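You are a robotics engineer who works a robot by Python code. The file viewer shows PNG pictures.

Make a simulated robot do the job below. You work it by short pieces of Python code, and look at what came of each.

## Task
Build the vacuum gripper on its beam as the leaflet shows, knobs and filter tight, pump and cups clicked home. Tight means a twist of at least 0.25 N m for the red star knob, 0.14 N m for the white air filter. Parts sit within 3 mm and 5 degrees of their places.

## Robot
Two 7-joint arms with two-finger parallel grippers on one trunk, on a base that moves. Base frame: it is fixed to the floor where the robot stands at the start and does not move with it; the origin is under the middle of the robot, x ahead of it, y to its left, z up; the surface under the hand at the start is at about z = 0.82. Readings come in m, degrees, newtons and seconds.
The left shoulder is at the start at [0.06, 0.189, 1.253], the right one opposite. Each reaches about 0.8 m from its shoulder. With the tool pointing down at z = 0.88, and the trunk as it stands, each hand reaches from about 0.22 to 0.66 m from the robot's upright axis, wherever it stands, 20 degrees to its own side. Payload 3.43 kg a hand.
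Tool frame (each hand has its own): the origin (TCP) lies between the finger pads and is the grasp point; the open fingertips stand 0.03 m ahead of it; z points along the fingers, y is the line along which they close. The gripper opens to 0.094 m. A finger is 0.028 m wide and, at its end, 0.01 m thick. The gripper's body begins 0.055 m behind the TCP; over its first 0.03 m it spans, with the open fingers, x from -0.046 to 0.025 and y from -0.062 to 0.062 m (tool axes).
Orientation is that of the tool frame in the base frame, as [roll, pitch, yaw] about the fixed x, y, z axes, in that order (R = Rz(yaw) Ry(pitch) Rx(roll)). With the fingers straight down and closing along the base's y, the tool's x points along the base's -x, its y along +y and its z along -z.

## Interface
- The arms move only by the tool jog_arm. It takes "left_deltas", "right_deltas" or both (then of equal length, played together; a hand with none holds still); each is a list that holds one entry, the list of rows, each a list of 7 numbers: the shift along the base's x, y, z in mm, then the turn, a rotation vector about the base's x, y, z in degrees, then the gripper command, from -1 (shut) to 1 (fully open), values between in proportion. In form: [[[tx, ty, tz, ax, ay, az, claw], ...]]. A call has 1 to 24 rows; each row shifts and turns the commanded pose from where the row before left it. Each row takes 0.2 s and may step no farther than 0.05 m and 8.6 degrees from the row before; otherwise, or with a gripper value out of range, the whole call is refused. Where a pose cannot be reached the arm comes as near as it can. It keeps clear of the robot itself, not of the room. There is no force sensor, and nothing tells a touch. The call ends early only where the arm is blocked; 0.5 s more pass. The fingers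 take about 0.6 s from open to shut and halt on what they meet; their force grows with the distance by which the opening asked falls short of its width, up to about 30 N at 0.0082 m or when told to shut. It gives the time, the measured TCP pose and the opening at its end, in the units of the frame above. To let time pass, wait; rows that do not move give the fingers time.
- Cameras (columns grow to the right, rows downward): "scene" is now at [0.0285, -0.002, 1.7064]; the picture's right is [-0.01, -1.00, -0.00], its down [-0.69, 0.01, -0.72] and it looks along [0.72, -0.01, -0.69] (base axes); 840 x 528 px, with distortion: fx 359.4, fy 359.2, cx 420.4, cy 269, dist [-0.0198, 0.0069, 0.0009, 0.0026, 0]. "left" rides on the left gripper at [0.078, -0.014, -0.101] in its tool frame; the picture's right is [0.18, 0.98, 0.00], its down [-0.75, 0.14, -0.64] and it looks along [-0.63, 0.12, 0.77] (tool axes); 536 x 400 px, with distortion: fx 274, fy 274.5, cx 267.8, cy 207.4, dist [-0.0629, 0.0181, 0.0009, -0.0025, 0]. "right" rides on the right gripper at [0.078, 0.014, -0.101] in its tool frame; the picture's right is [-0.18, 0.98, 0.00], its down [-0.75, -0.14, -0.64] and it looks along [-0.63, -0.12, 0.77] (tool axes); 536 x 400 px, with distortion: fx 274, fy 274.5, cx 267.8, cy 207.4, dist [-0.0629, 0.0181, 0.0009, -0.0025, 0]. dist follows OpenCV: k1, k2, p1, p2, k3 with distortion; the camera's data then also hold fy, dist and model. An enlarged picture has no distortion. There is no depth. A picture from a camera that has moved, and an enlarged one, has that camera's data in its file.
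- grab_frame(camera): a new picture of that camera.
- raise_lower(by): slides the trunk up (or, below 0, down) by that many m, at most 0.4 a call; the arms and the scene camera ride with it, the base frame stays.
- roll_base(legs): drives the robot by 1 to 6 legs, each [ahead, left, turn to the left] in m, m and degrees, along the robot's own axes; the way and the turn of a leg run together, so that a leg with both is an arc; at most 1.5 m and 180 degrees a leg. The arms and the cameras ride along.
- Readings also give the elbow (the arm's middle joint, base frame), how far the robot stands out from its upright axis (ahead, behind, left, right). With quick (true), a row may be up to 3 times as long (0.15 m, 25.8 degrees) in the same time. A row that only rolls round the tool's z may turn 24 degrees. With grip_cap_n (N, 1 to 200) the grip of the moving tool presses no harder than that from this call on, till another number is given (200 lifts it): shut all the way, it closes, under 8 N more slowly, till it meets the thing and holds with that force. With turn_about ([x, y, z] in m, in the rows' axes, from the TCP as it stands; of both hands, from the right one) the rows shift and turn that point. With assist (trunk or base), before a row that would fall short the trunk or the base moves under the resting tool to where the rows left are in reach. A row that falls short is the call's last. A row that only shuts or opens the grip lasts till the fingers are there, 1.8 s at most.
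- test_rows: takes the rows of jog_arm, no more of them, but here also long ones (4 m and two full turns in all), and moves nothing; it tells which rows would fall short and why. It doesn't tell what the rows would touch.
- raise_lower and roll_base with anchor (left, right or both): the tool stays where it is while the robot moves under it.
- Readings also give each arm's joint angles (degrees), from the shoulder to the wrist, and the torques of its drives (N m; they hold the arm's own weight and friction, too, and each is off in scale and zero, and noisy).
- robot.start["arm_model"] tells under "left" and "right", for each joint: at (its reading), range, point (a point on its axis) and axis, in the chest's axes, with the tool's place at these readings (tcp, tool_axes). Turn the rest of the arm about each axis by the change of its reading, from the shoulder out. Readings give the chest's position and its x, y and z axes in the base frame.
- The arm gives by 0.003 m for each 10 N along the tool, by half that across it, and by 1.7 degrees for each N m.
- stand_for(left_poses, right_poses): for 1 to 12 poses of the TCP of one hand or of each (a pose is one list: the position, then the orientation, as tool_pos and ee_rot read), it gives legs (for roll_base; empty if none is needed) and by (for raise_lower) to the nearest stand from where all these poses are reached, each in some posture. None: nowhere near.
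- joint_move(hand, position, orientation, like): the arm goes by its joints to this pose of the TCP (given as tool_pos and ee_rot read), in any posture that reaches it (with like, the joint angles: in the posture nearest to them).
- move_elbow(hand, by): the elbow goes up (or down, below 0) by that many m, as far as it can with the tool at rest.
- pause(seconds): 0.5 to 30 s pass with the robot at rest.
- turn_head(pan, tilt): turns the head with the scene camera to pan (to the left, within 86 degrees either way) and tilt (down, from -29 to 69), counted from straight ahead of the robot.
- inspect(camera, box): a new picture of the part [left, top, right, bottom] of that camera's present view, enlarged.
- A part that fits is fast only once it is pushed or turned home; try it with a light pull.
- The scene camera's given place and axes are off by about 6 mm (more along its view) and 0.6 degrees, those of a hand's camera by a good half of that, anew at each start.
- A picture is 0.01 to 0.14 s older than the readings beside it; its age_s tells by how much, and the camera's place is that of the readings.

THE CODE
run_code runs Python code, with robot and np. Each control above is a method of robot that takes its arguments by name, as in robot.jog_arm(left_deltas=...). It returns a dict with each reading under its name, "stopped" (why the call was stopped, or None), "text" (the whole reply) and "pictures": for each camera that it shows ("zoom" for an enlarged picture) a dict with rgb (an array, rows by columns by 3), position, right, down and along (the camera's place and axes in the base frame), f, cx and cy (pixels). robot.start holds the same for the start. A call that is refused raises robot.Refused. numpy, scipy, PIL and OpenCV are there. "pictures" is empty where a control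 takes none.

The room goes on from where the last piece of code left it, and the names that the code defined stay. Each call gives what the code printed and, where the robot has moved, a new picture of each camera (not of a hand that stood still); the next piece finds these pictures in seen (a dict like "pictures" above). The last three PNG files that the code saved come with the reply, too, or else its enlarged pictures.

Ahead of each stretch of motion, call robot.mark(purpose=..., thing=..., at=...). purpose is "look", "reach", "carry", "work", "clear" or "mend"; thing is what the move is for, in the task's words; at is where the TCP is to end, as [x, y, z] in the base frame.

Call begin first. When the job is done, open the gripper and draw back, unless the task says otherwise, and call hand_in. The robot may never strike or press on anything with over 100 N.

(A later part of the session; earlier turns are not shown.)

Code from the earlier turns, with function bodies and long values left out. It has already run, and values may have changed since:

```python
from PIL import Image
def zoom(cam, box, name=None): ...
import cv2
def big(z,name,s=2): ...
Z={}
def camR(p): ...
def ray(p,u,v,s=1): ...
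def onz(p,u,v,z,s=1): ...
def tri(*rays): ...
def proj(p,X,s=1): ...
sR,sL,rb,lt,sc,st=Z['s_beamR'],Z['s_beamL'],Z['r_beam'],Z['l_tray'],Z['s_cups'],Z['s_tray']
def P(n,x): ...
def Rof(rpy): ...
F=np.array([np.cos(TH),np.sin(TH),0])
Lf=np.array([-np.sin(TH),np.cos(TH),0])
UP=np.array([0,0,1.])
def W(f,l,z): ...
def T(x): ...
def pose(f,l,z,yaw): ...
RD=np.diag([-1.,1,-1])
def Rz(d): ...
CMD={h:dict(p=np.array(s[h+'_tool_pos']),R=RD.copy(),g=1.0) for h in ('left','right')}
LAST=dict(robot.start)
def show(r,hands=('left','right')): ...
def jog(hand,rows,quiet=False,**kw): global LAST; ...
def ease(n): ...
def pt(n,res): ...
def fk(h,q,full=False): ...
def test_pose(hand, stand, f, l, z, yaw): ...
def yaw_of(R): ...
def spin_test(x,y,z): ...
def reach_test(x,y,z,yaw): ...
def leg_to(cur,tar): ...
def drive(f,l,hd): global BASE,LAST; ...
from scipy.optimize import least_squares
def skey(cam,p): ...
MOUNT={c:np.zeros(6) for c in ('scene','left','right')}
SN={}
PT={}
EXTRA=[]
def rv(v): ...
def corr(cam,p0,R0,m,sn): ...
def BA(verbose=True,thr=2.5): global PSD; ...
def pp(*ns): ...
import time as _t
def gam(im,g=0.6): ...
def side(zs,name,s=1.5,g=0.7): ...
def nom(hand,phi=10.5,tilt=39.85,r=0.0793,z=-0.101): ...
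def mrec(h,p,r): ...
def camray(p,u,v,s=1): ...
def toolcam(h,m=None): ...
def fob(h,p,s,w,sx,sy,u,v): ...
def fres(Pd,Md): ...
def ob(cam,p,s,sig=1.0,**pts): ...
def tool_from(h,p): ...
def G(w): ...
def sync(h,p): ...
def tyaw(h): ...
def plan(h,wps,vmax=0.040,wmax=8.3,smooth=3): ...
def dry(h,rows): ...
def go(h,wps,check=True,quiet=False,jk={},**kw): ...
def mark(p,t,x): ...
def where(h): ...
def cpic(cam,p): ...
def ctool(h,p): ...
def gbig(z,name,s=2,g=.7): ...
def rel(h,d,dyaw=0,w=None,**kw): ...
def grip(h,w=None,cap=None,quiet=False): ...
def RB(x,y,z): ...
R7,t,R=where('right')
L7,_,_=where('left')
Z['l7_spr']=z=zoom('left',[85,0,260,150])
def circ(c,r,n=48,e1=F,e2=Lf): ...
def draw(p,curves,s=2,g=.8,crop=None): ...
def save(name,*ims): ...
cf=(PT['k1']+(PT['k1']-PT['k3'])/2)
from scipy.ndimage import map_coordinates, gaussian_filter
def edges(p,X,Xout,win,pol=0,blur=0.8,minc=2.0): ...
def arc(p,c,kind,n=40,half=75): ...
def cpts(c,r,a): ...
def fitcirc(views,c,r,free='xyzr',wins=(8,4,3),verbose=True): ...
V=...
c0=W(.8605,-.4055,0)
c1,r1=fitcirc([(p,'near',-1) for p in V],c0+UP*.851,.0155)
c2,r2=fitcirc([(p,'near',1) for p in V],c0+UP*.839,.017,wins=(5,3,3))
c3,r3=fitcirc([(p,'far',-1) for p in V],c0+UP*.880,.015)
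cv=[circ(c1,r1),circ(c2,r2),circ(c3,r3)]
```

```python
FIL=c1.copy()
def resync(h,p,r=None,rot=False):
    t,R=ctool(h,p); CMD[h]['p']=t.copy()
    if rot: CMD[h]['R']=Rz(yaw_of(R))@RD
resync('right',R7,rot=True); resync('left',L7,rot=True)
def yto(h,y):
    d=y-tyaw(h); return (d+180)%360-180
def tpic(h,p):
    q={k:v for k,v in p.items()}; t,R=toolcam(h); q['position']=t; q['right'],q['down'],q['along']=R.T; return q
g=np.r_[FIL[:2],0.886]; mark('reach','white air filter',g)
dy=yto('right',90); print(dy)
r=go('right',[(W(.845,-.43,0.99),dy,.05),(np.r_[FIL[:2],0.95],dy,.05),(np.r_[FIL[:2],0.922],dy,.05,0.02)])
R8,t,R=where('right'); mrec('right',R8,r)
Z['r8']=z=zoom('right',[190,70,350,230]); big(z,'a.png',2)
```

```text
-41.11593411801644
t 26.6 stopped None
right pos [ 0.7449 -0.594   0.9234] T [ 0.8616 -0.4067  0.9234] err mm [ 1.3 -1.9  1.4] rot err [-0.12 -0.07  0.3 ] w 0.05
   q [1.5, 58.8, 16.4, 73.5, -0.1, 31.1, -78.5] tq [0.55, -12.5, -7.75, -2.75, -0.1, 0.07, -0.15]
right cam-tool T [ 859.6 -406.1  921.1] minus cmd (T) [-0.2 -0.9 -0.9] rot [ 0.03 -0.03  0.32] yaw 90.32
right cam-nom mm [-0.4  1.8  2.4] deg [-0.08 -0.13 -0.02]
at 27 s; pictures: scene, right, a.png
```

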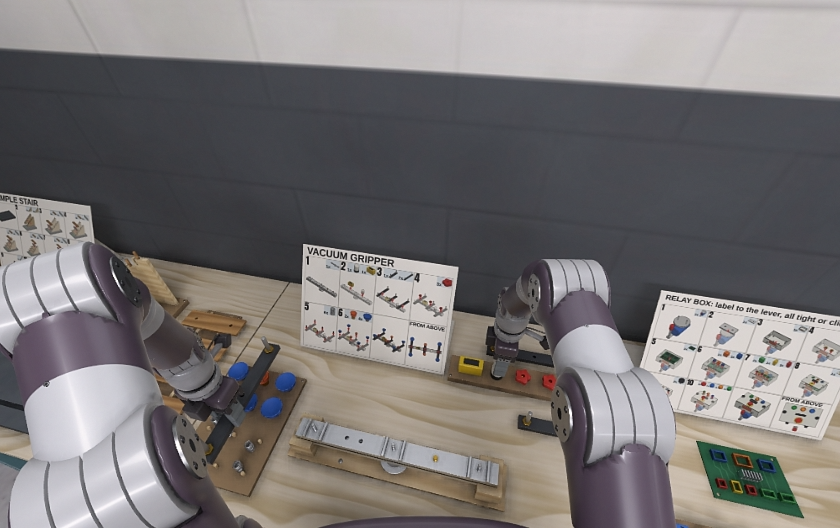

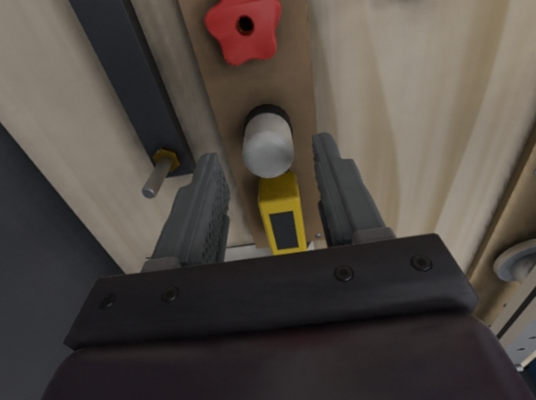

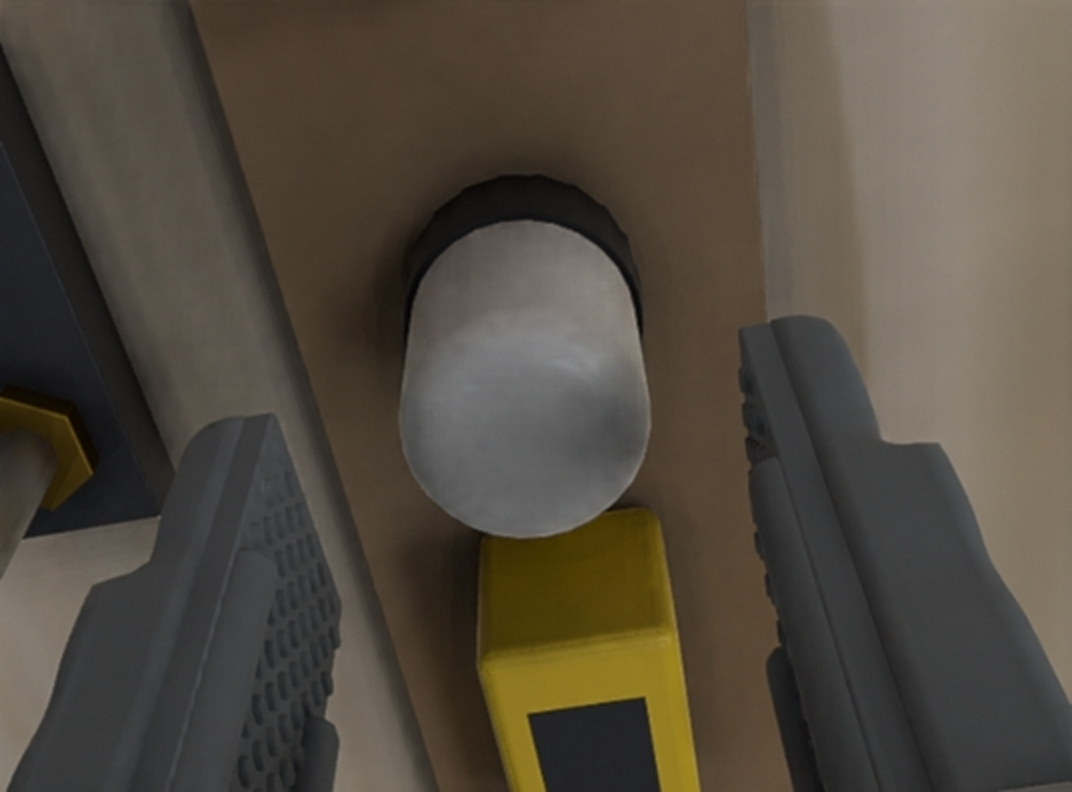

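```python
Z['r8k']=zoom('right',[195,0,295,75]); Z['r8p']=zoom('right',[235,185,335,260]); Z['r8b']=zoom('right',[110,135,210,210])
side([Z['r8k'],Z['r8p'],Z['r8b']],'a.png',1,.8)
for n,k in (('k1','r8k'),('pFR','r8p'),('pNR','r8p'),('pNL','r8p'),('pFL','r8p'),('riv3','r8p'),('Blt','r8b')): print(n,proj(cpic('right',Z[k]),PT[n]))
```

```text
k1 [[268.7098 147.5979]]
pFR [[182.7563 164.6056]]
pNR [[307.8849 144.285 ]]
pNL [[338.1129 335.9945]]
pFL [[227.1932 350.7964]]
riv3 [[439.4944 274.5499]]
Blt [[207.3759 317.2594]]
at 27 s; pictures: a.png
```

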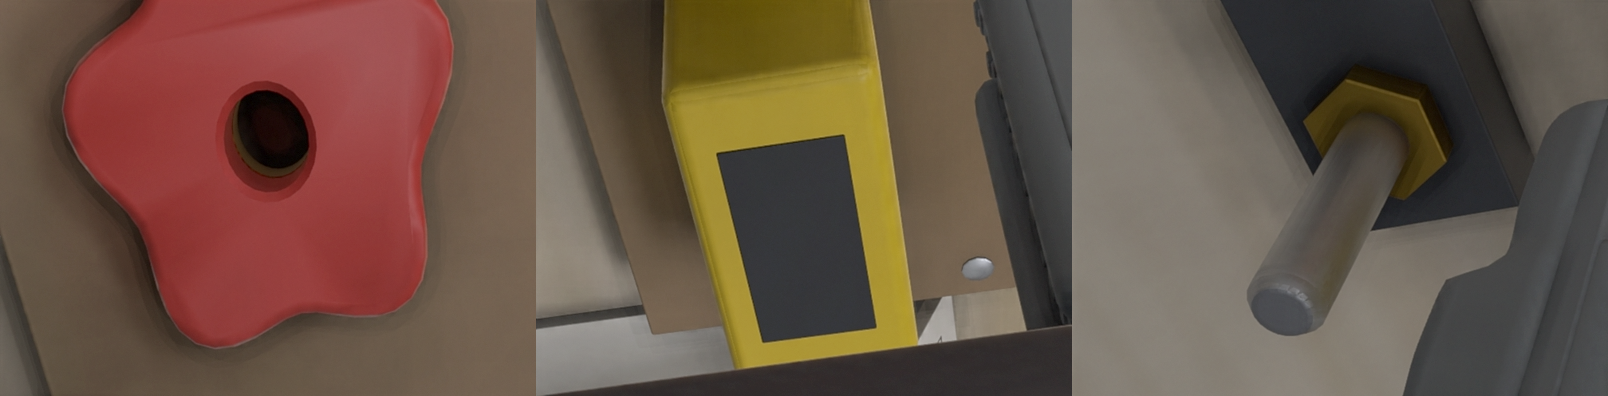

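```python
ob('right',Z['r8k'],1,2,k1=(269.5,137)); ob('right',Z['r8p'],1,1.5,pFR=(181,153),pNR=(308,135),pNL=(340,327),pFL=(227,342),riv3=(442,268)); ob('right',Z['r8b'],1,2,Blt=(210,311))
fob('right',Z['r8'],2,.05,1,-1,275,413); fob('right',Z['r8'],2,.05,-1,-1,341,606); fob('right',Z['r8'],2,.05,1,1,738,328)
BA(); print(SN[skey('right',R8)]*1e3)
V=[cpic('scene',Z['s7_tray']),cpic('right',Z['r7_tray']),cpic('scene',st),cpic('right',Z['r2_tray']),cpic('scene',Z['s2_tray']),cpic('right',Z['r8'])]
c1,r1=fitcirc([(p,'near',-1) for p in V],c1,.0155)
t,R=ctool('right',R8); print('tool',T(t)*1e3,'filter in tool',R.T@(c1-t)*1e3)
tp=tpic('right',Z['r8'])
def toT(x): return np.round(np.asarray(x)*1e3,2)
for fr,rr in (('xyz',.0155),('xyr',.0155)):
    c,rr=fitcirc([(tp,'near',-1)],R.T@(c1-t),rr,fr,verbose=False); print(fr,toT(c),rr)
```

```text
scene [ 0.4   6.24 11.93] [ 0.29 -0.27  0.12] +- [1.24 1.47 1.05] [0.09 0.07 0.07]
left [ 0.9  -2.63  6.  ] [-0.03  0.03  0.09] +- [0.27 0.39 0.65] [0.11 0.09 0.07]
right [-0.93  0.27 -1.53] [0.03 0.18 0.49] +- [0.24 0.37 0.65] [0.09 0.07 0.07]
rms 0.57 n 219
[ 0.2217  0.346   0.4462  0.5463 -0.0938 -0.819 ]
circ T [ 859.85 -405.36  852.41] r 15.49 med px 0.1 n 240
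tool [ 859.7996 -405.6214  921.6389] filter in tool [-0.1782 -0.0306 69.2311]
xyz [-0.21 -0.08 69.32] 0.0155
xyr [-0.17 -0.07 69.23] 0.015491708891996053
at 27 s; pictures: none, as the robot has not moved
```

```python
CMD['right']['p']=t.copy()
g=t+R@np.array([-.0002,0,.0353]); mark('reach','white air filter',g)
r=go('right',[(g,0,None)],vmax=0.014,smooth=2,quiet=True)
r=grip('right'); R9,t,R=where('right'); Z['r9']=z=zoom('right',[190,100,350,260])
tp=tpic('right',z)
cF,rr=fitcirc([(tp,'near',-1)],[0,0,.034],.0155,'xyz',verbose=False); print(toT(cF),rr)
save('a.png',draw(tp,[circ(cF,rr)],2))
```

```text
t 28.4 stopped None
right pos [ 0.7449 -0.592   0.8894] T [ 0.8611 -0.4048  0.8894] err mm [1.4 0.3 3.1] rot err [-0.19  0.05  0.3 ] w 0.0292
   q [1.4, 64.4, 16.6, 69.4, -0.3, 29.6, -78.3] tq [0.73, -12.91, -7.9, -2.5, -0.08, 0.04, -0.19]
right cam-tool T [ 860.9 -404.6  888.1] minus cmd (T) [1.1 0.8 1.7] rot [-0.1   0.04  0.23] yaw 90.23
[ 0.16 -0.15 35.39] 0.0155
at 28 s; pictures: scene, right, a.png
```

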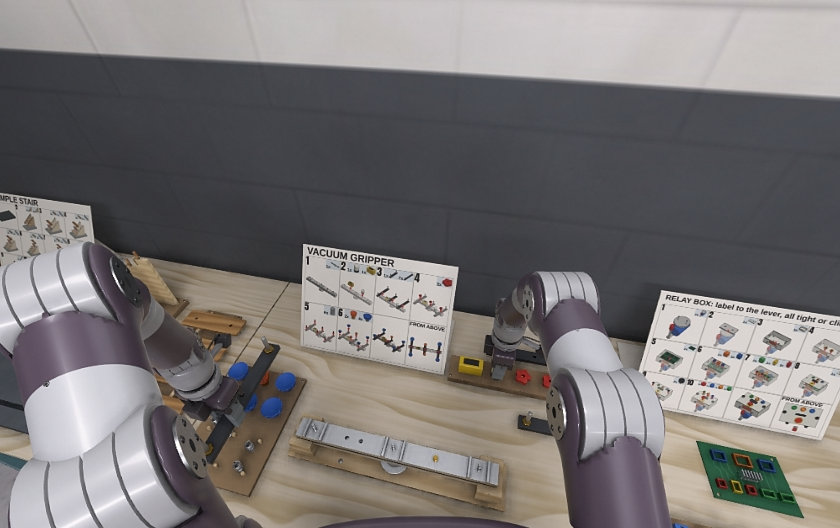

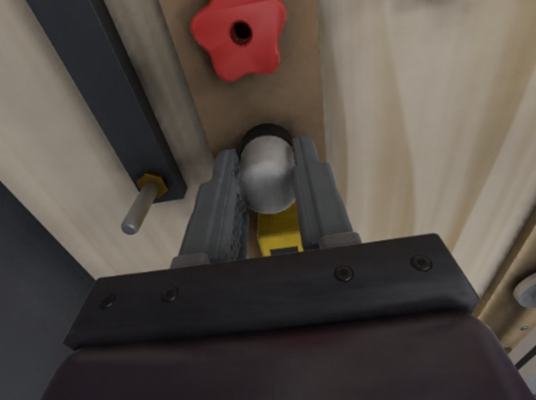

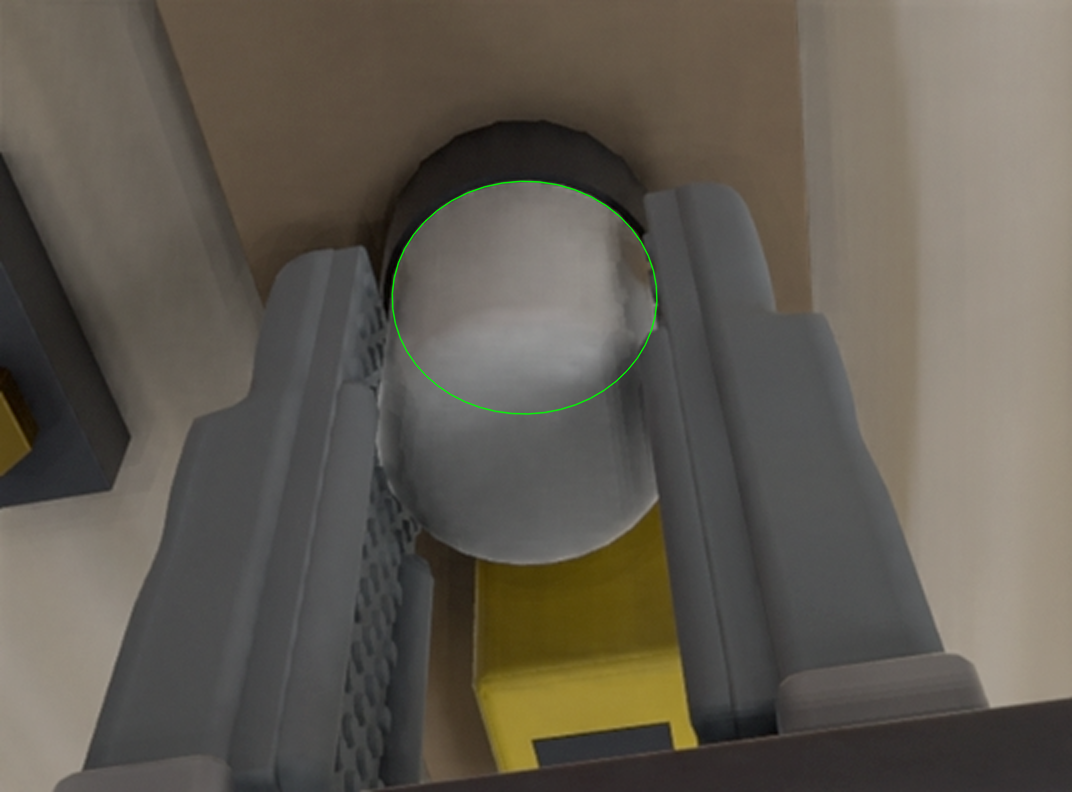

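```python
def onf(p,u,v,f,s=1):
    o,d=ray(p,u,v,s); return o+d*(f-o@F)/(d@F)
BC=(PT['sLt']+PT['sMt']+PT['sRt'])/3; ZB=BC[2]-.028; BC[2]=ZB; print('beam centre',T(BC)*1e3)
cl=cpic('left',Z['l7_beam']); cs=cpic('scene',Z['s7_beamR'])
for u,v in ((320,616),(347,615),(285,596),(562,665),(584,668),(524,645)): print(toT(T(onf(cl,u,v,BC@F-.02,2)-BC)))
for u,v in ((485,301),(519,306),(446,283),(757,366),(788,371),(710,347)): print(toT(T(onf(cl,u,v,BC@F+.02,2)-BC)))
for u,v in ((810,457),(820,457),(838,459),(846,466),(984,498),(995,498),(1011,501),(1018,509)): print(toT(T(onf(cs,u,v,BC@F-.02,1.5)-BC)))
CMD['right']['p']=t.copy()
NIP=BC-.09*Lf+.012*UP
hov=NIP+UP*(.049+.004)
mark('carry','white air filter',NIP+UP*.049)
dy=211-90.2
r=go('right',[(t+UP*.045,0,None,.025),(W(.80,-.38,.99),dy*.3,None),(hov+UP*.03,dy,None),(hov,dy,None,.015)])
R10,t,R=where('right'); mrec('right',R10,r)
```

```text
beam centre [ 600.207  -200.6221  892.5977]
[-20.   200.33   6.38]
[-20.   194.23   2.67]
[-20.   202.41  -0.97]
[-20.   161.29   6.04]
[-20.   157.1    5.18]
[-20.   163.14  -1.12]
[ 20.   206.43  14.96]
[ 20.   197.72   8.19]
[ 20.   200.33  -5.23]
[ 20.   169.39  15.67]
[ 20.   160.87  10.41]
[ 20.   162.62  -2.63]
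[ -20.   -156.34    4.05]
[ -20.   -158.48    5.64]
[ -20.   -162.43    7.21]
[ -20.   -164.52    3.95]
[ -20.   -195.44    5.17]
[ -20.   -197.68    6.9 ]
[ -20.   -201.17    7.49]
[ -20.   -203.23    3.46]
t 32.9 stopped None
right pos [ 0.5166 -0.4219  0.9566] T [ 0.5998 -0.2917  0.9566] err mm [-0.7 -1.  -1. ] rot err [-0.31  0.32  0.2 ] w 0.0292
   q [-33.2, 28.7, 35.6, 111.5, 1.7, 4.4, -166.3] tq [0.78, -8.1, -5.62, -0.84, -0.14, -0.06, -0.13]
right cam-tool T [ 597.5 -292.1  956.5] minus cmd (T) [-2.7 -1.5 -1.1] rot [-0.1   0.33  0.07] yaw -149.13
right cam-nom mm [-2.2 -0.3  0.1] deg [0.21 0.05 0.13]
at 33 s; pictures: scene, right
```

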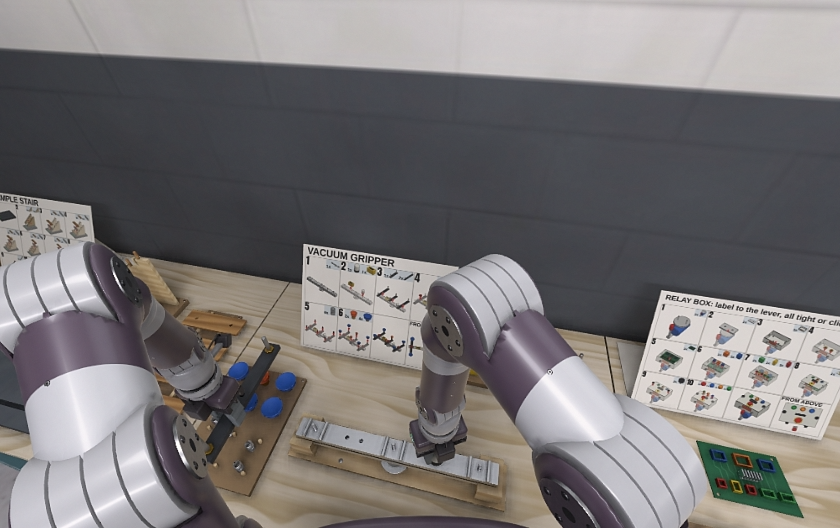

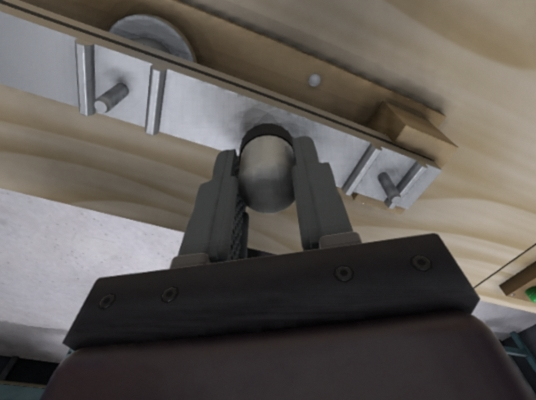

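```python
Z['r10a']=zoom('right',[70,45,170,135]); Z['r10b']=zoom('right',[350,130,450,215]); Z['r10c']=zoom('right',[190,100,350,260])
side([Z['r10a'],Z['r10b']],'a.png',1.5,.9)
tp=tpic('right',Z['r10c']); cF,rr=fitcirc([(tp,'near',-1)],cF,.0155,'xyz',verbose=False); print(toT(cF))
for n,k in (('sMt','r10a'),('sRt','r10b'),('bmFR','r10b'),('bmNR','r10b')): print(n,proj(cpic('right',Z[k]),PT[n],1.5))
```

```text
[ 0.29 -0.12 35.14]
sMt [[277.1553 385.0767]]
sRt [[367.0536 475.414 ]]
bmFR [[704.7447 269.1724]]
bmNR [[451.7889 543.1541]]
at 33 s; pictures: a.png
```

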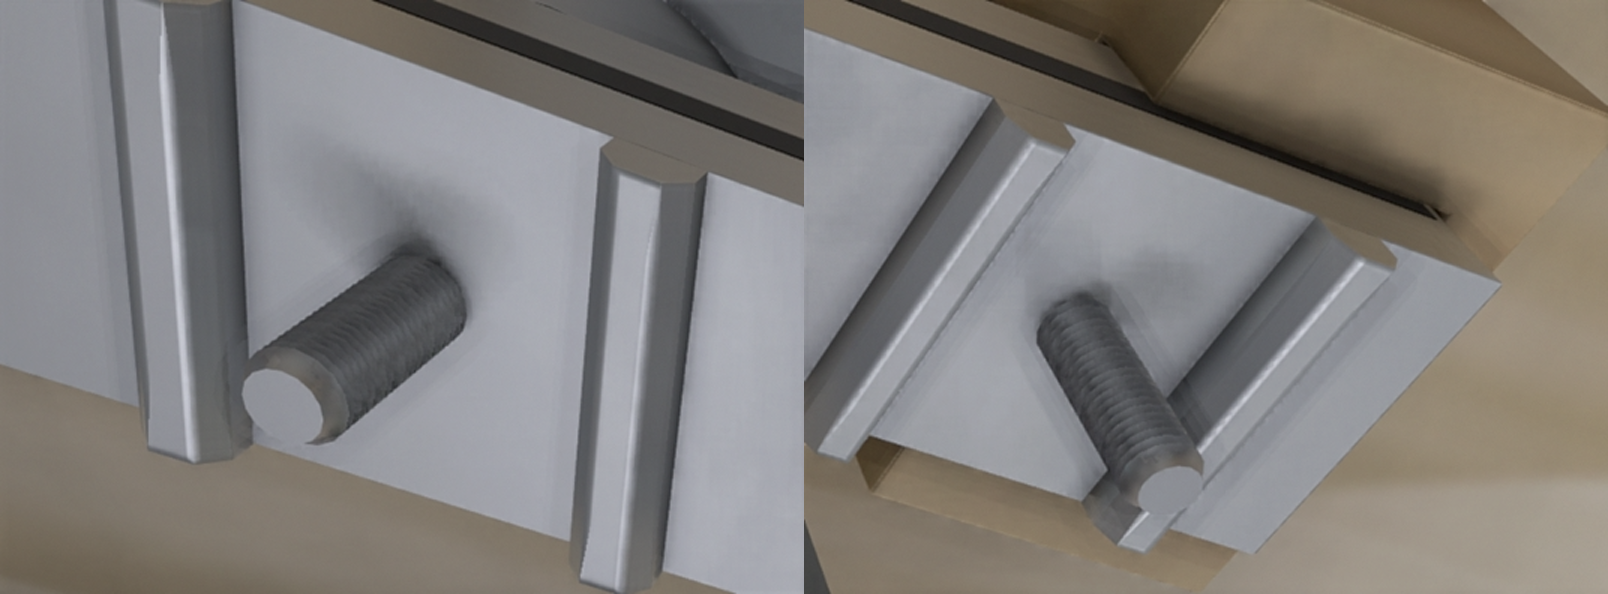

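```python
ob('right',Z['r10a'],1.5,1.5,sMt=(282,406)); ob('right',Z['r10b'],1.5,1.5,sRt=(365,490),bmFR=(697,283),bmNR=(451,553))
def bres(Pd,Md):
    c=(Pd['sLt']+Pd['sRt'])/2; u=Pd['sLt']-Pd['sRt']; L=np.linalg.norm(u); u=u/L
    out=[(L-.36)/.0002,u[2]*.36/.0001]
    for n,l,z,sg in (('sMt',0,0,.0001),('nip',-.09,-.016,.0002),('h1',.106,-.028,.0003),('h2',.074,-.028,.0003)):
        out+=list((Pd[n]-c-l*u-z*UP)/np.array([sg,sg,sg*2]))
    for n in ('bmFL','bmNL','bmFR','bmNR'): out.append((Pd[n][2]-c[2]+.028)/.0002)
    return out
EXTRA[:]=[fres,bres]
BA(); print(np.round(bres(PT,MOUNT),1)); pp('sLt','sMt','sRt','nip','h1','h2','bmFL','bmNL','bmFR','bmNR'); print(SN[skey('right',R10)]*1e3)
t,R=ctool('right',R10); print('tool',toT(T(t)),'nipple in tool',toT(R.T@(PT['nip']-t)),'tilt',np.degrees(R[:2,2]))
tp=tpic('right',Z['r10c']); cF,rr=fitcirc([(tp,'near',-1)],cF,.0155,'xyz',verbose=False); print(toT(cF))
```

```text
scene [ 0.39  5.61 11.33] [ 0.26 -0.27  0.13] +- [1.12 1.38 0.91] [0.09 0.07 0.06]
left [ 0.93 -2.61  5.72] [-0.04  0.03  0.09] +- [0.26 0.38 0.62] [0.11 0.09 0.07]
right [-0.97  0.28 -1.89] [0.02 0.19 0.51] +- [0.22 0.35 0.61] [0.08 0.07 0.06]
rms 0.57 n 223
[-0.3 -0.  -0.1 -0.2  0.2  0.4  0.1 -0.1  0.2 -0.3  0.7 -0.1 -0.4  0.7 -0.3 -0.1 -0.3 -0. ]
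sLt T [600.2 -20.8 920.8] +- [0.4 0.4 0.7]
sMt T [ 600.1 -200.8  920.8] +- [0.4 0.4 0.7]
sRt T [ 599.9 -380.7  920.8] +- [0.4 0.4 0.7]
nip T [ 600.1 -290.7  904.8] +- [0.4 0.4 0.8]
h1 T [600.2 -94.8 893.2] +- [0.4 0.4 0.8]
h2 T [ 600.1 -126.9  893.2] +- [0.4 0.4 0.8]
bmFL T [620.   18.8 892.7] +- [0.4 0.4 0.7]
bmNL T [580.2  18.5 892.8] +- [0.4 0.4 0.7]
bmFR T [ 619.9 -420.5  892.7] +- [0.4 0.4 0.7]
bmNR T [ 580.2 -420.4  892.8] +- [0.4 0.4 0.7]
[ 1.0832  0.0719 -0.319  -0.3495 -0.4948 -0.4295]
tool [ 598.62 -291.78  956.12] nipple in tool [ 2.08 -0.22 51.35] tilt [-0.3052 -0.1188]
[ 0.48 -0.09 34.86]
at 33 s; pictures: none, as the robot has not moved
```

```python
BC=(PT['sLt']+PT['sRt'])/2-.028*UP; BL=PT['sLt']-PT['sRt']; BL[2]=0; BL/=np.linalg.norm(BL); BF=np.cross(BL,UP); RBm=np.stack([BF,BL,UP],1)
def Bm(f,l,z): return BC+RBm@np.array([f,l,z])/1000
def toB(X): return np.round((np.asarray(X)-BC)@RBm*1000,2)
VIEWS=[('scene',Z[k]) for k in ('s7_beamL','s7_beamR','s2_beamL','s2_beamR','s_beamL','s_beamR')]+[('left',Z['l7_beam'])]+[('right',Z[k]) for k in ('r10a','r10b','r_beam','r1_beam','r1_beam2','r2_beam')]
for n in ('blkFL','blkFL2','blkNL','blkNL2','blkNR','blkNR2','bmFL','bmNL','bmFR','bmNR','riv','h1','h2','nip'): print(n,toB(PT[n]))
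a_=cpic('right',Z['r10a']); b_=cpic('right',Z['r10b']); l_=cpic('left',Z['l7_beam'])
c,rr=fitcirc([(a_,'all',0)],PT['sMt'],.003,'xyr',wins=(4,3)); c,rr=fitcirc([(l_,'all',0)],PT['sLt'],.003,'xyr',wins=(4,3))
def onb(p,u,v,f,s=1):
    o,d=ray(p,u,v,s); return o+d*(f/1000-(o-BC)@BF)/(d@BF)
print('rib far end',[toB(onb(a_,u,v,20,1.5)) for u,v in ((611,137),(602,150),(617,172),(661,184),(698,183),(707,174))])
print('rib base',[toB(onz(a_,u,v,BC[2],1.5)) for u,v in ((235,20),(245,330),(705,190),(664,560))],[toB(onz(b_,u,v,BC[2],1.5)) for u,v in ((188,96),(40,330),(510,217),(380,380))])
cs=cpic('scene',Z['s7_beamL']); cr=cpic('scene',Z['s7_beamR'])
print('board',toB(onz(cs,70,489,.829,1.5)),toB(onz(cr,1152,761,.829,1.5)),toB(onz(cr,1172,356,.829,1.5)),toB(onz(cpic('scene',Z['s2_beamL']),60,627,.829,1.5)))
print(tri(ray(cr,1152,761,1.5),ray(cpic('right',rb),43,165,2),ray(cpic('right',Z['r2_beam']),752,14,2)),BC)
```

```text
blkFL [ 35.58 230.76 -14.03]
blkFL2 [ 35.93 181.21 -14.34]
blkNL [-35.93 230.5  -14.21]
blkNL2 [-35.73 181.01 -14.45]
blkNR [ -35.48 -230.84  -14.44]
blkNR2 [ -36.18 -180.91  -13.27]
bmFL [ 19.77 219.53  -0.06]
bmNL [-19.98 219.23  -0.02]
bmFR [  20.01 -219.77   -0.07]
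bmNR [ -19.71 -219.65   -0.01]
riv [-30.02 119.93 -64.04]
h1 [  0.08 105.91   0.41]
h2 [ 0.   73.87  0.41]
nip [  0.06 -89.96  11.96]
circ T [ 599.99 -200.77  920.84] r 2.98 med px 0.12 n 36
circ T [600.04 -20.89 920.8 ] r 2.98 med px 0.1 n 36
rib far end [array([ 20.  , -15.3 ,   0.49]), array([ 20.  , -15.78,   4.46]), array([ 20.  , -18.21,   8.35]), array([ 20.  , -21.55,   7.44]), array([ 20.  , -23.68,   3.99]), array([ 20.  , -23.62,   0.96])]
rib base [array([18.22, 15.23,  0.  ]), array([-8.7, 15.6,  0. ]), array([ 18.29, -23.39,   0.  ]), array([-18.72, -23.52,   0.  ])] [array([  20.03, -156.59,    0.  ]), array([  -8.63, -157.31,    0.  ]), array([  19.74, -195.48,    0.  ]), array([  -1.72, -195.89,    0.  ])]
board [-45.5  243.28 -63.8 ] [ -44.39 -244.72  -63.8 ] [  44.09 -244.56  -63.8 ] [-45.02 244.16 -63.8 ]
(array([ 0.4386, -0.5614,  0.8262]), [np.float64(0.4), np.float64(0.32), np.float64(0.21)]) [ 0.5378 -0.3334  0.8928]
at 33 s; pictures: none, as the robot has not moved
```

```python
def seg(a,b,step=.004):
    a=np.asarray(a);b=np.asarray(b);L=np.linalg.norm(b-a);n=max(2,int(L/step)); s_=(np.arange(n)+.5)/n
    return a+s_[:,None]*(b-a),np.tile((b-a)/L,(n,1))
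def cseg(c,r,n=20):
    a=np.linspace(0,2*np.pi,n,endpoint=False); return cpts(c,r,a),-np.sin(a)[:,None]*F+np.cos(a)[:,None]*Lf
MODEL={}
for sg in (-1,1):
    for a,b in ((-218,-205),(-194,-166),(-155,-25),(-14,14),(25,155),(166,194),(205,218)): MODEL['edge',sg,a]=seg(Bm(sg*19.9,a,0),Bm(sg*19.9,b,0))+(None,)
    MODEL['end',sg]=seg(Bm(-18,sg*219.7,0),Bm(18,sg*219.7,0),.002)+(None,)
    MODEL['blkend',sg]=seg(Bm(-34,sg*230.7,-14.3),Bm(34,sg*230.7,-14.3),.003)+(None,)
    for s2 in (-1,1):
        MODEL['blk',sg,s2]=seg(Bm(s2*35.8,sg*183,-14.3),Bm(s2*35.8,sg*229,-14.3),.003)+(None,)
        MODEL['blkin',sg,s2]=seg(Bm(s2*23,sg*181,-14.3),Bm(s2*35,sg*181,-14.3),.002)+(None,)
for l in (-180,0,180):
    MODEL['stud',l]=cseg(Bm(0,l,28),.003)+(None,)
    for d,nrm in ((-23.5,-1),(-15.5,1),(15.5,-1),(23.5,1)): MODEL['rib',l,d]=seg(Bm(-18,l+d,0),Bm(18,l+d,0),.003)+(nrm*BL,)
OCC={}   # name -> (centre, axes, half sizes)
def wbox(c,h,R=None): return (np.asarray(c),RBm if R is None else R,np.asarray(h)/1000)
OCC['beam']=wbox(Bm(0,0,-14.5),(19.5,219,14))
for l in (-180,0,180):
    OCC['stud',l]=wbox(Bm(0,l,13.5),(4.5,4.5,13.5))
    for d in (-19.5,19.5): OCC['rib',l,d]=wbox(Bm(0,l+d,3.7),(20,3.7,3.7))
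OCC['nip']=wbox(Bm(0,-90,6),(6,6,6))
HELD={'left':[],'right':[]}
def hit(o,X,box):
    c,R,hs=box; a=(o-c)@R; d=(X-o)@R
    with np.errstate(divide='ignore',invalid='ignore'):
        t1=(-hs-a)/d; t2=(hs-a)/d
    tn=np.minimum(t1,t2).max(1); tf=np.maximum(t1,t2).min(1); return (tn<tf)&(tn<0.998)&(tf>0)
def toolboxes(h,t,R,w):
    bx=[((0,sg*(w/2+5.5),20),(16,7.5,12.5)) for sg in (-1,1)]+[((0,sg*(w/2+9),-22),(17,12.5,35)) for sg in (-1,1)]+[((-10,0,-77),(37,66,24))]+HELD[h]
    return [(t+R@np.array(c)/1000,R,np.array(hs)/1000) for c,hs in bx]
TILEBOX=[[u,v,u+190,v+142] for u in (0,173,346) for v in (0,130)]
def tiles(h): return [zoom(h,b) for b in TILEBOX]
def locate(h,pics=None,w=None,wins=(.002,.001,.0006),verbose=True,name=None,rsig=.08):
    pics=pics or tiles(h); w=1e3*LAST[h+'_width'] if w is None else w; k=skey(h,pics[0]); x=SN.get(k,np.zeros(6)).copy()
    X=np.concatenate([m[0] for m in MODEL.values()]); D=np.concatenate([m[1] for m in MODEL.values()])
    N=np.concatenate([np.tile(np.zeros(3) if m[2] is None else m[2],(len(m[0]),1)) for m in MODEL.values()])
    p0=np.array(pics[0]['position']); R0=camR(pics[0])
    for win in wins:
        SN[k]=x; t,R=ctool(h,pics[0]); o,Rc=corr(h,p0,R0,MOUNT[h],x)
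        vis=((o-X)*N).sum(1)>=0.0; vis&=((X-o)@Rc[:,2])>.03
        vis&=(np.linalg.norm(N,axis=1)==0)|(((o-X)*N).sum(1)>0.15*np.linalg.norm(o-X,axis=1))
        for b in list(OCC.values())+toolboxes(h,t,R,w): vis&=~hit(o,X,b)
        used=np.zeros(len(X),bool); E=[]
        for p in pics:
            cp=cpic(h,p); uv=proj(cp,X); H,Wd=p['rgb'].shape[:2]
            m=vis&~used&(uv[:,0]>8)&(uv[:,0]<Wd-8)&(uv[:,1]>8)&(uv[:,1]<H-8)
            if not m.any(): continue
            used|=m; Xm=X[m]; vd=Xm-o; dist=np.linalg.norm(vd,axis=1); out=np.cross(vd,D[m]); out/=np.linalg.norm(out,axis=1)[:,None]
            e,n,ok=edges(cp,Xm,Xm+1e-4*out,max(2.0,round(win*p['f']/np.median(dist))),0,minc=2.5); p[('_g',.8)]=cp[('_g',.8)]
            tg=proj(cp,Xm+1e-4*D[m])-proj(cp,Xm); nn=np.stack([tg[:,1],-tg[:,0]],1); nn/=np.linalg.norm(nn,axis=1)[:,None]
            E.append((p,Xm[ok],e[ok],nn[ok]))
        def res(x):
            o,Rc=corr(h,p0,R0,MOUNT[h],x); out=[]
            for p,Xm,e,nn in E:
                c=(Xm-o)@Rc; uv=p['f']*c[:,:2]/c[:,2:]+[p['cx'],p['cy']]; out.append(((uv-e)*nn).sum(1))
            return np.concatenate(out)
        sig=np.r_[[.0015]*3,[np.radians(rsig)]*3]
        def full(x):
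            r_=res(x); return np.r_[np.sign(r_)*np.sqrt(np.log1p((r_/.7)**2))*.5,x/sig]
        sol=least_squares(full,x,x_scale=1e-3); x=sol.x
    SN[k]=x; t,R=ctool(h,pics[0]); r_=res(x); sd=np.sqrt(np.diag(np.linalg.inv(sol.jac.T@sol.jac)))
    if verbose: print('locate',h,'tool B',toB(t),'sn',toT(x[:3]),np.round(np.degrees(x[3:]),2),'sd',toT(sd[:3]),'n',len(r_),'inl',np.round((np.abs(r_)<.7).mean(),2),'cmd B',toB(CMD[h]['p']),'yaw',round(yaw_of(RBm.T@R),2),'tilt',np.round(np.degrees((RBm.T@R)[:2,2]),2))
    if name:
        full_=robot.grab_frame(camera=h)['pictures'][h]; im=draw(cpic(h,full_),[],2)
        for p,Xm,e,nn in E:
            if len(Xm):
                for q in proj(cpic(h,full_),Xm,2): cv2.circle(im,(int(round(q[0])),int(round(q[1]))),1,(0,255,0),-1)
        save(name,im)
    return t,R
HELD['right']=[((0,0,26),(19,19,25))]
t0=_t.time(); t,R=locate('right',name='a.png'); print(_t.time()-t0, toT(R.T@(Bm(0,-90,12)-t)))
```

```text
locate right tool B [ -1.37 -91.02  63.3 ] sn [ 1.14  0.15 -0.4 ] [-0.04  0.   -0.02] sd [0.2  0.24 0.14] n 199 inl 0.92 cmd B [  0.22 -89.89  64.8 ] yaw -149.1 tilt [-0.3  -0.21]
8.78502082824707 [ 2.02 -0.2  51.28]
at 33 s; pictures: a.png
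```

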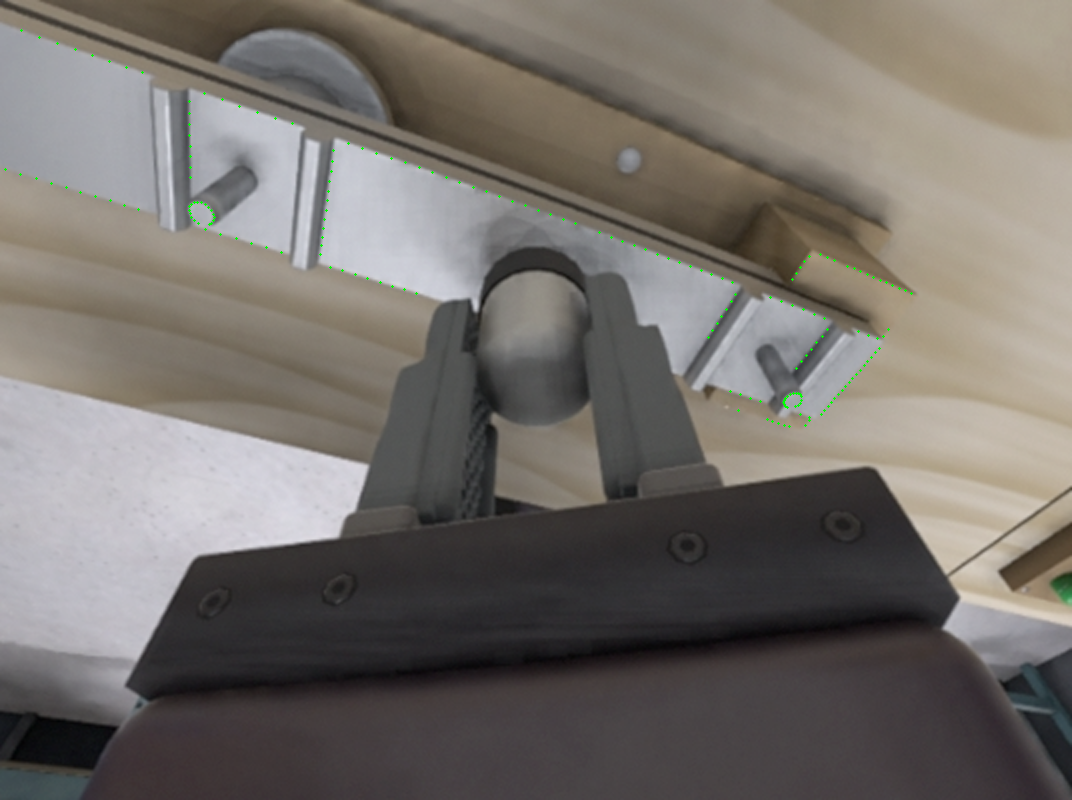

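```python
def heldpos(t,R,c): return t+R@np.asarray(c)
cFb=np.array([.00035,-.0001,.0486])
d=Bm(0,-90,13)-heldpos(t,R,cFb); print(toT(d))
r=jog('right',[list(d*500)+[0,0,0,-1]]*2)
t,R=locate('right'); print('filter bottom B',toB(heldpos(t,R,cFb)))
```

```text
[ 1.55  0.59 -1.69]
t 33.5 stopped None
right pos [ 0.5178 -0.4216  0.9554] T [ 0.6009 -0.2912  0.9554] err mm [-1.  -1.3 -0.5] rot err [-0.31  0.32  0.1 ] w 0.0292
   q [-33.0, 29.0, 35.6, 111.2, 1.7, 4.4, -166.4] tq [0.93, -8.22, -5.61, -1.08, -0.05, 0.0, -0.19]
locate right tool B [ -0.47 -90.76  61.67] sn [ 0.08 -1.31 -1.43] [-0.12  0.03 -0.09] sd [0.19 0.24 0.14] n 199 inl 0.9 cmd B [  1.59 -88.96  63.11] yaw -149.18 tilt [-0.25 -0.15]
filter bottom B [ -0.43 -90.63  13.07]
at 33 s; pictures: scene, 152_zoom.png, 153_zoom.png, 154_zoom.png
```

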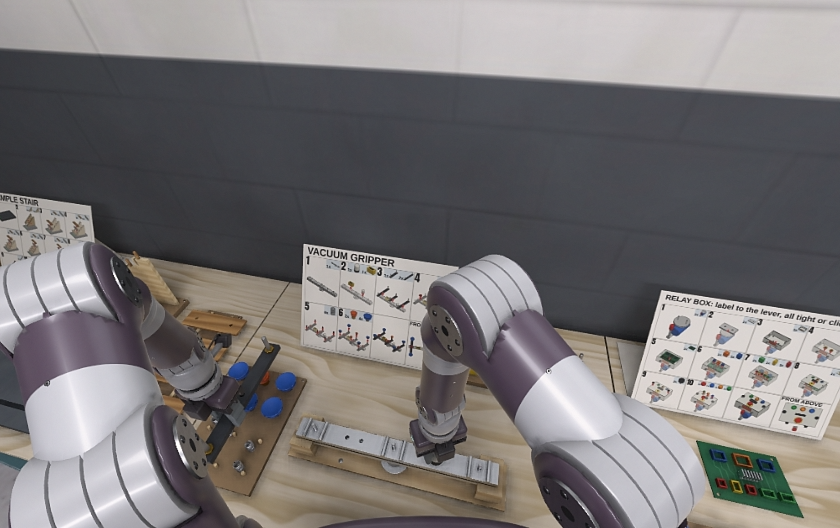

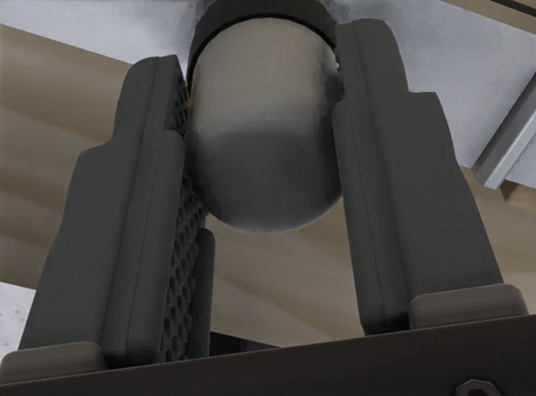

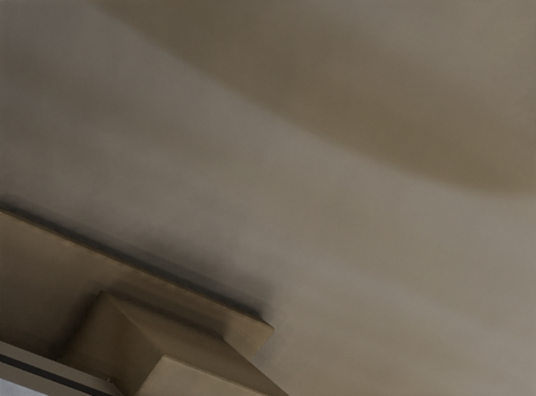

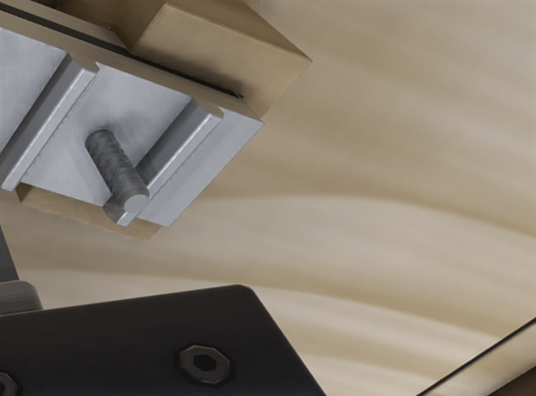

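```python
def tiny(): Image.fromarray(np.zeros((8,8,3),np.uint8)).save('t.png')
def bv(f,l,z): return RBm@np.array([f,l,z],float)   # mm
def steps(h,d,n,g=None,**kw):
    g=CMD[h]['g'] if g is None else g
    return jog(h,[list(np.asarray(d)/n)+[0,0,0,g]]*n,**kw)
def filt_state():
    z=zoom('right',[190,100,350,260]); tp=tpic('right',z); c,rr=fitcirc([(tp,'near',-1)],cF,.0155,'xyz',verbose=False); return c,z
mark('work','white air filter',Bm(0,-90,58))
r=jog('right',[list(bv(.45,.65,-.5))+[0,0,0,-1]]+[list(bv(0,0,-1.5))+[0,0,0,-1]]*3)
t,R=locate('right'); c,z=filt_state(); print(toT(c),'filter bottom B',toB(heldpos(t,R,c+[0,0,.0136]))); tiny()
```

```text
t 34.5 stopped None
right pos [ 0.5195 -0.4215  0.9505] T [ 0.6025 -0.2907  0.9505] err mm [ 0.1 -1.7 -0.4] rot err [-0.12  0.38  0.1 ] w 0.0292
   q [-33.0, 30.0, 35.8, 110.3, 2.0, 4.2, -166.6] tq [0.58, -9.22, -6.5, -1.14, -0.1, -0.36, -0.12]
locate right tool B [  0.39 -89.76  56.71] sn [ 0.27 -0.04 -1.05] [-0.04 -0.   -0.01] sd [0.19 0.24 0.14] n 195 inl 0.93 cmd B [  2.04 -88.31  58.11] yaw -149.2 tilt [-0.41 -0.25]
[ 0.46 -0.09 34.88] filter bottom B [  0.4  -89.65   8.22]
at 34 s; pictures: scene, right, t.png
```

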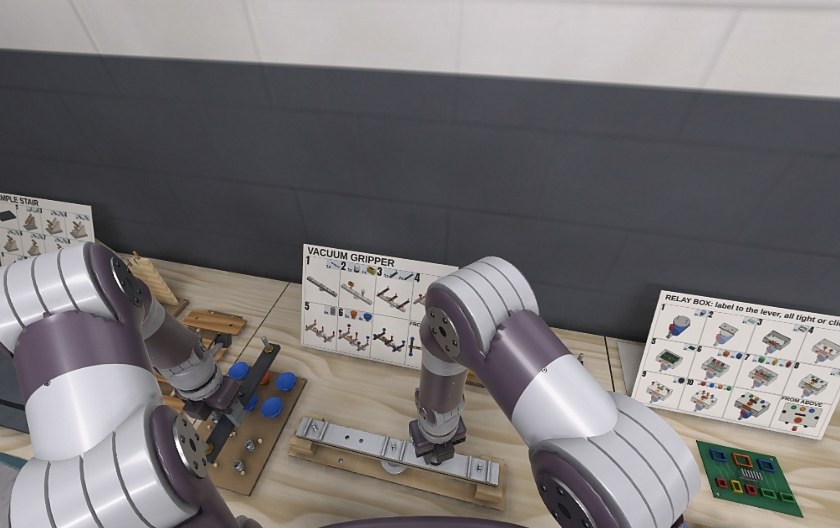

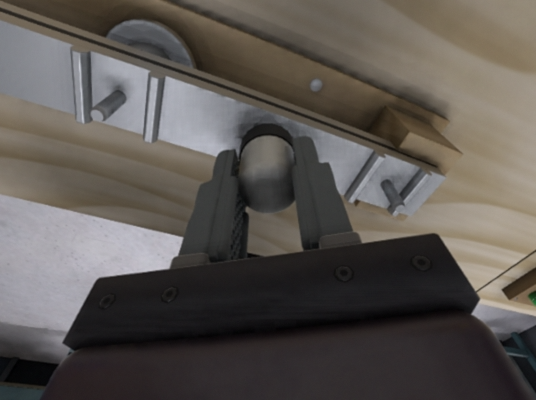

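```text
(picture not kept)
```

```python
r=steps('right',bv(-.2,-.2,-4),3)
t,R=locate('right'); c,z=filt_state(); print(toT(c),'filter bottom B',toB(heldpos(t,R,c+[0,0,.0136]))); tiny()
```

```text
t 35.3 stopped None
right pos [ 0.5195 -0.4204  0.9463] T [ 0.6023 -0.2896  0.9463] err mm [ 0.4 -0.5 -0.6] rot err [ 0.07  0.13 -0.  ] w 0.0292
   q [-33.1, 28.6, 38.3, 108.8, 1.1, 4.3, -165.7] tq [0.51, -8.27, -5.52, -1.03, -0.14, -0.45, -0.13]
locate right tool B [ -0.38 -90.21  53.35] sn [ 0.47 -0.38 -0.88] [-0.07  0.02 -0.07] sd [0.19 0.24 0.14] n 174 inl 0.94 cmd B [  1.84 -88.51  54.11] yaw -149.22 tilt [-0.12 -0.15]
[ 0.54 -0.08 34.68] filter bottom B [ -0.06 -89.99   5.07]
at 35 s; pictures: scene, right, t.png
```

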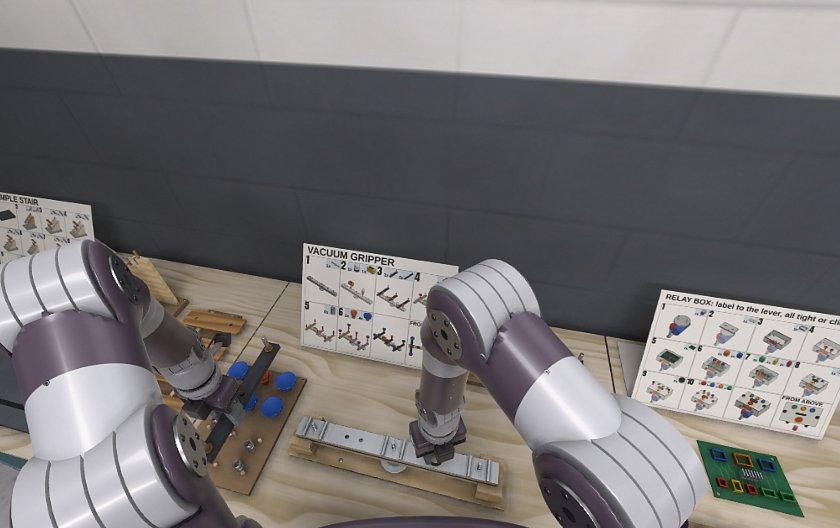

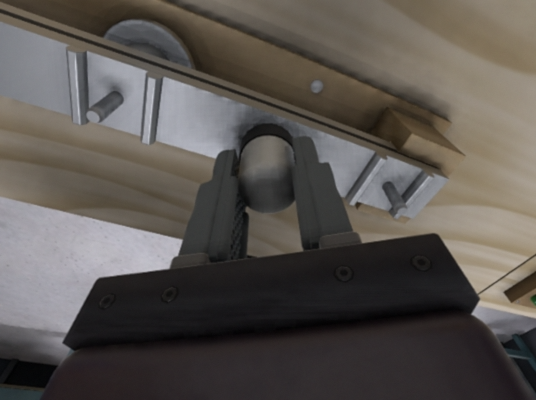

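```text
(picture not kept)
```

```python
def spin(h,deg,dz=0,g=-1,per=22,lat=None,**kw):
    n=int(np.ceil(abs(deg)/per)); rows=[]
    if dz or lat is not None:
        a=np.sign(deg)*min(8,abs(deg)/2); d=np.array([0,0,dz],float)+(0 if lat is None else lat)
        rows.append(list(d)+[0,0,a,g]); deg-=a; n=int(np.ceil(abs(deg)/per))
    rows+=[[0,0,0,0,0,deg/n,g]]*n
    return jog(h,rows,**kw)
r=spin('right',-96,-1.2,grip_cap_n=10)
t,R=locate('right'); c,z=filt_state(); print(toT(c),'filter bottom B',toB(heldpos(t,R,c+[0,0,.0136]))); tiny()
```

```text
t 36.8 stopped None
right pos [ 0.5197 -0.4201  0.9459] T [ 0.6024 -0.2893  0.9459] err mm [ 0.6 -0.2  0.2] rot err [0.29 0.06 0.1 ] w 0.03
   q [-33.1, 33.1, 30.7, 114.0, 4.7, 2.1, -73.2] tq [0.73, -7.76, -4.9, -0.82, 0.02, -0.36, -0.12]
locate right tool B [ -0.01 -88.67  52.82] sn [-1.11  0.26 -1.55] [0.   0.01 0.04] sd [0.42 1.46 0.53] n 27 inl 0.74 cmd B [  1.84 -88.51  52.91] yaw 114.75 tilt [-0.04  0.33]
[ 0.6  -0.04 34.47] filter bottom B [  0.25 -88.91   4.74]
at 37 s; pictures: scene, right, t.png
```

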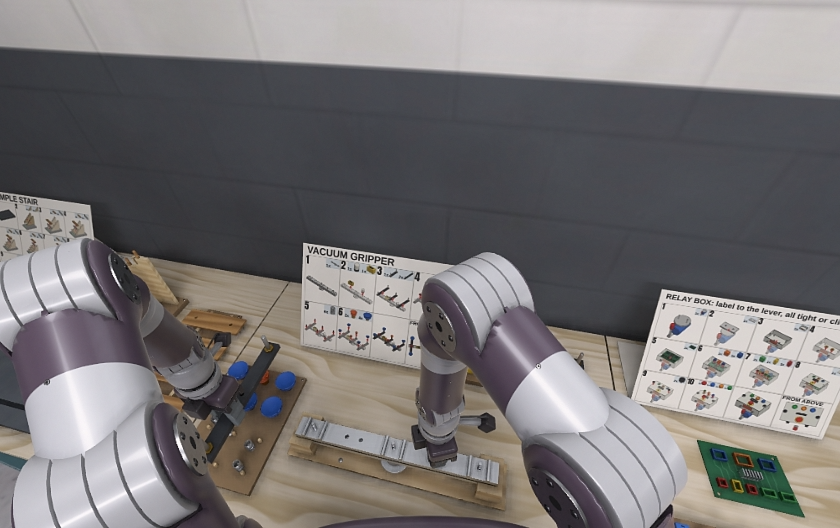

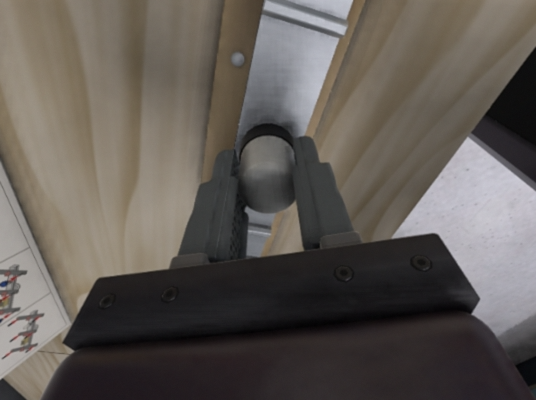

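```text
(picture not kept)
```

```python
r=spin('right',-236,-1.0,per=23.5)
t,R=locate('right'); c,z=filt_state(); print(toT(c),'filter bottom B',toB(heldpos(t,R,c+[0,0,.0136]))); tiny()
print([l for l in r['text'].split('\n') if 'allow' in l])
```

```text
t 39.6 stopped None
right pos [ 0.5173 -0.4221  0.9468] T [ 0.6005 -0.2918  0.9468] err mm [-1.8 -2.2  2.1] rot err [-0.08  0.35  0.5 ] w 0.03
   q [-33.1, 40.5, 19.8, 120.0, 111.5, 0.1, 55.6] tq [0.73, -9.88, -4.66, -1.65, 0.01, 0.6, -0.12]
locate right tool B [ -0.11 -90.31  51.89] sn [-0.6  -0.14 -1.75] [ 0.01 -0.03  0.01] sd [0.2  0.22 0.22] n 63 inl 1.0 cmd B [  1.84 -88.51  51.91] yaw -120.8 tilt [-0.36 -0.2 ]
[ 0.6  -0.02 34.38] filter bottom B [ -0.12 -89.95   3.91]
["right joints allow a turn about the tool's z of: [160.0, -360.0]"]
at 40 s; pictures: scene, right, t.png
```

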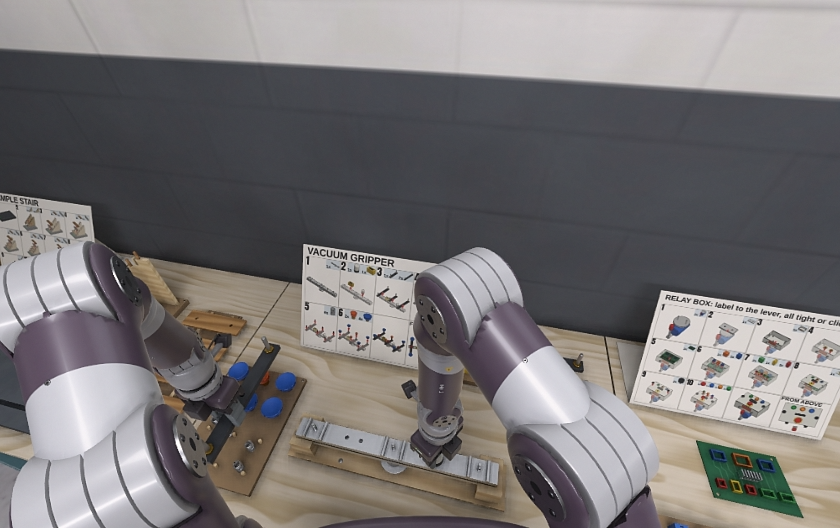

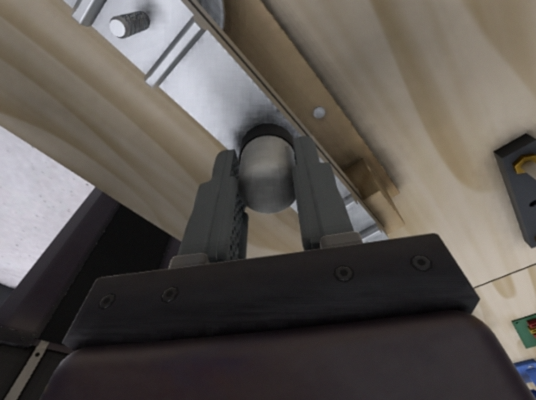

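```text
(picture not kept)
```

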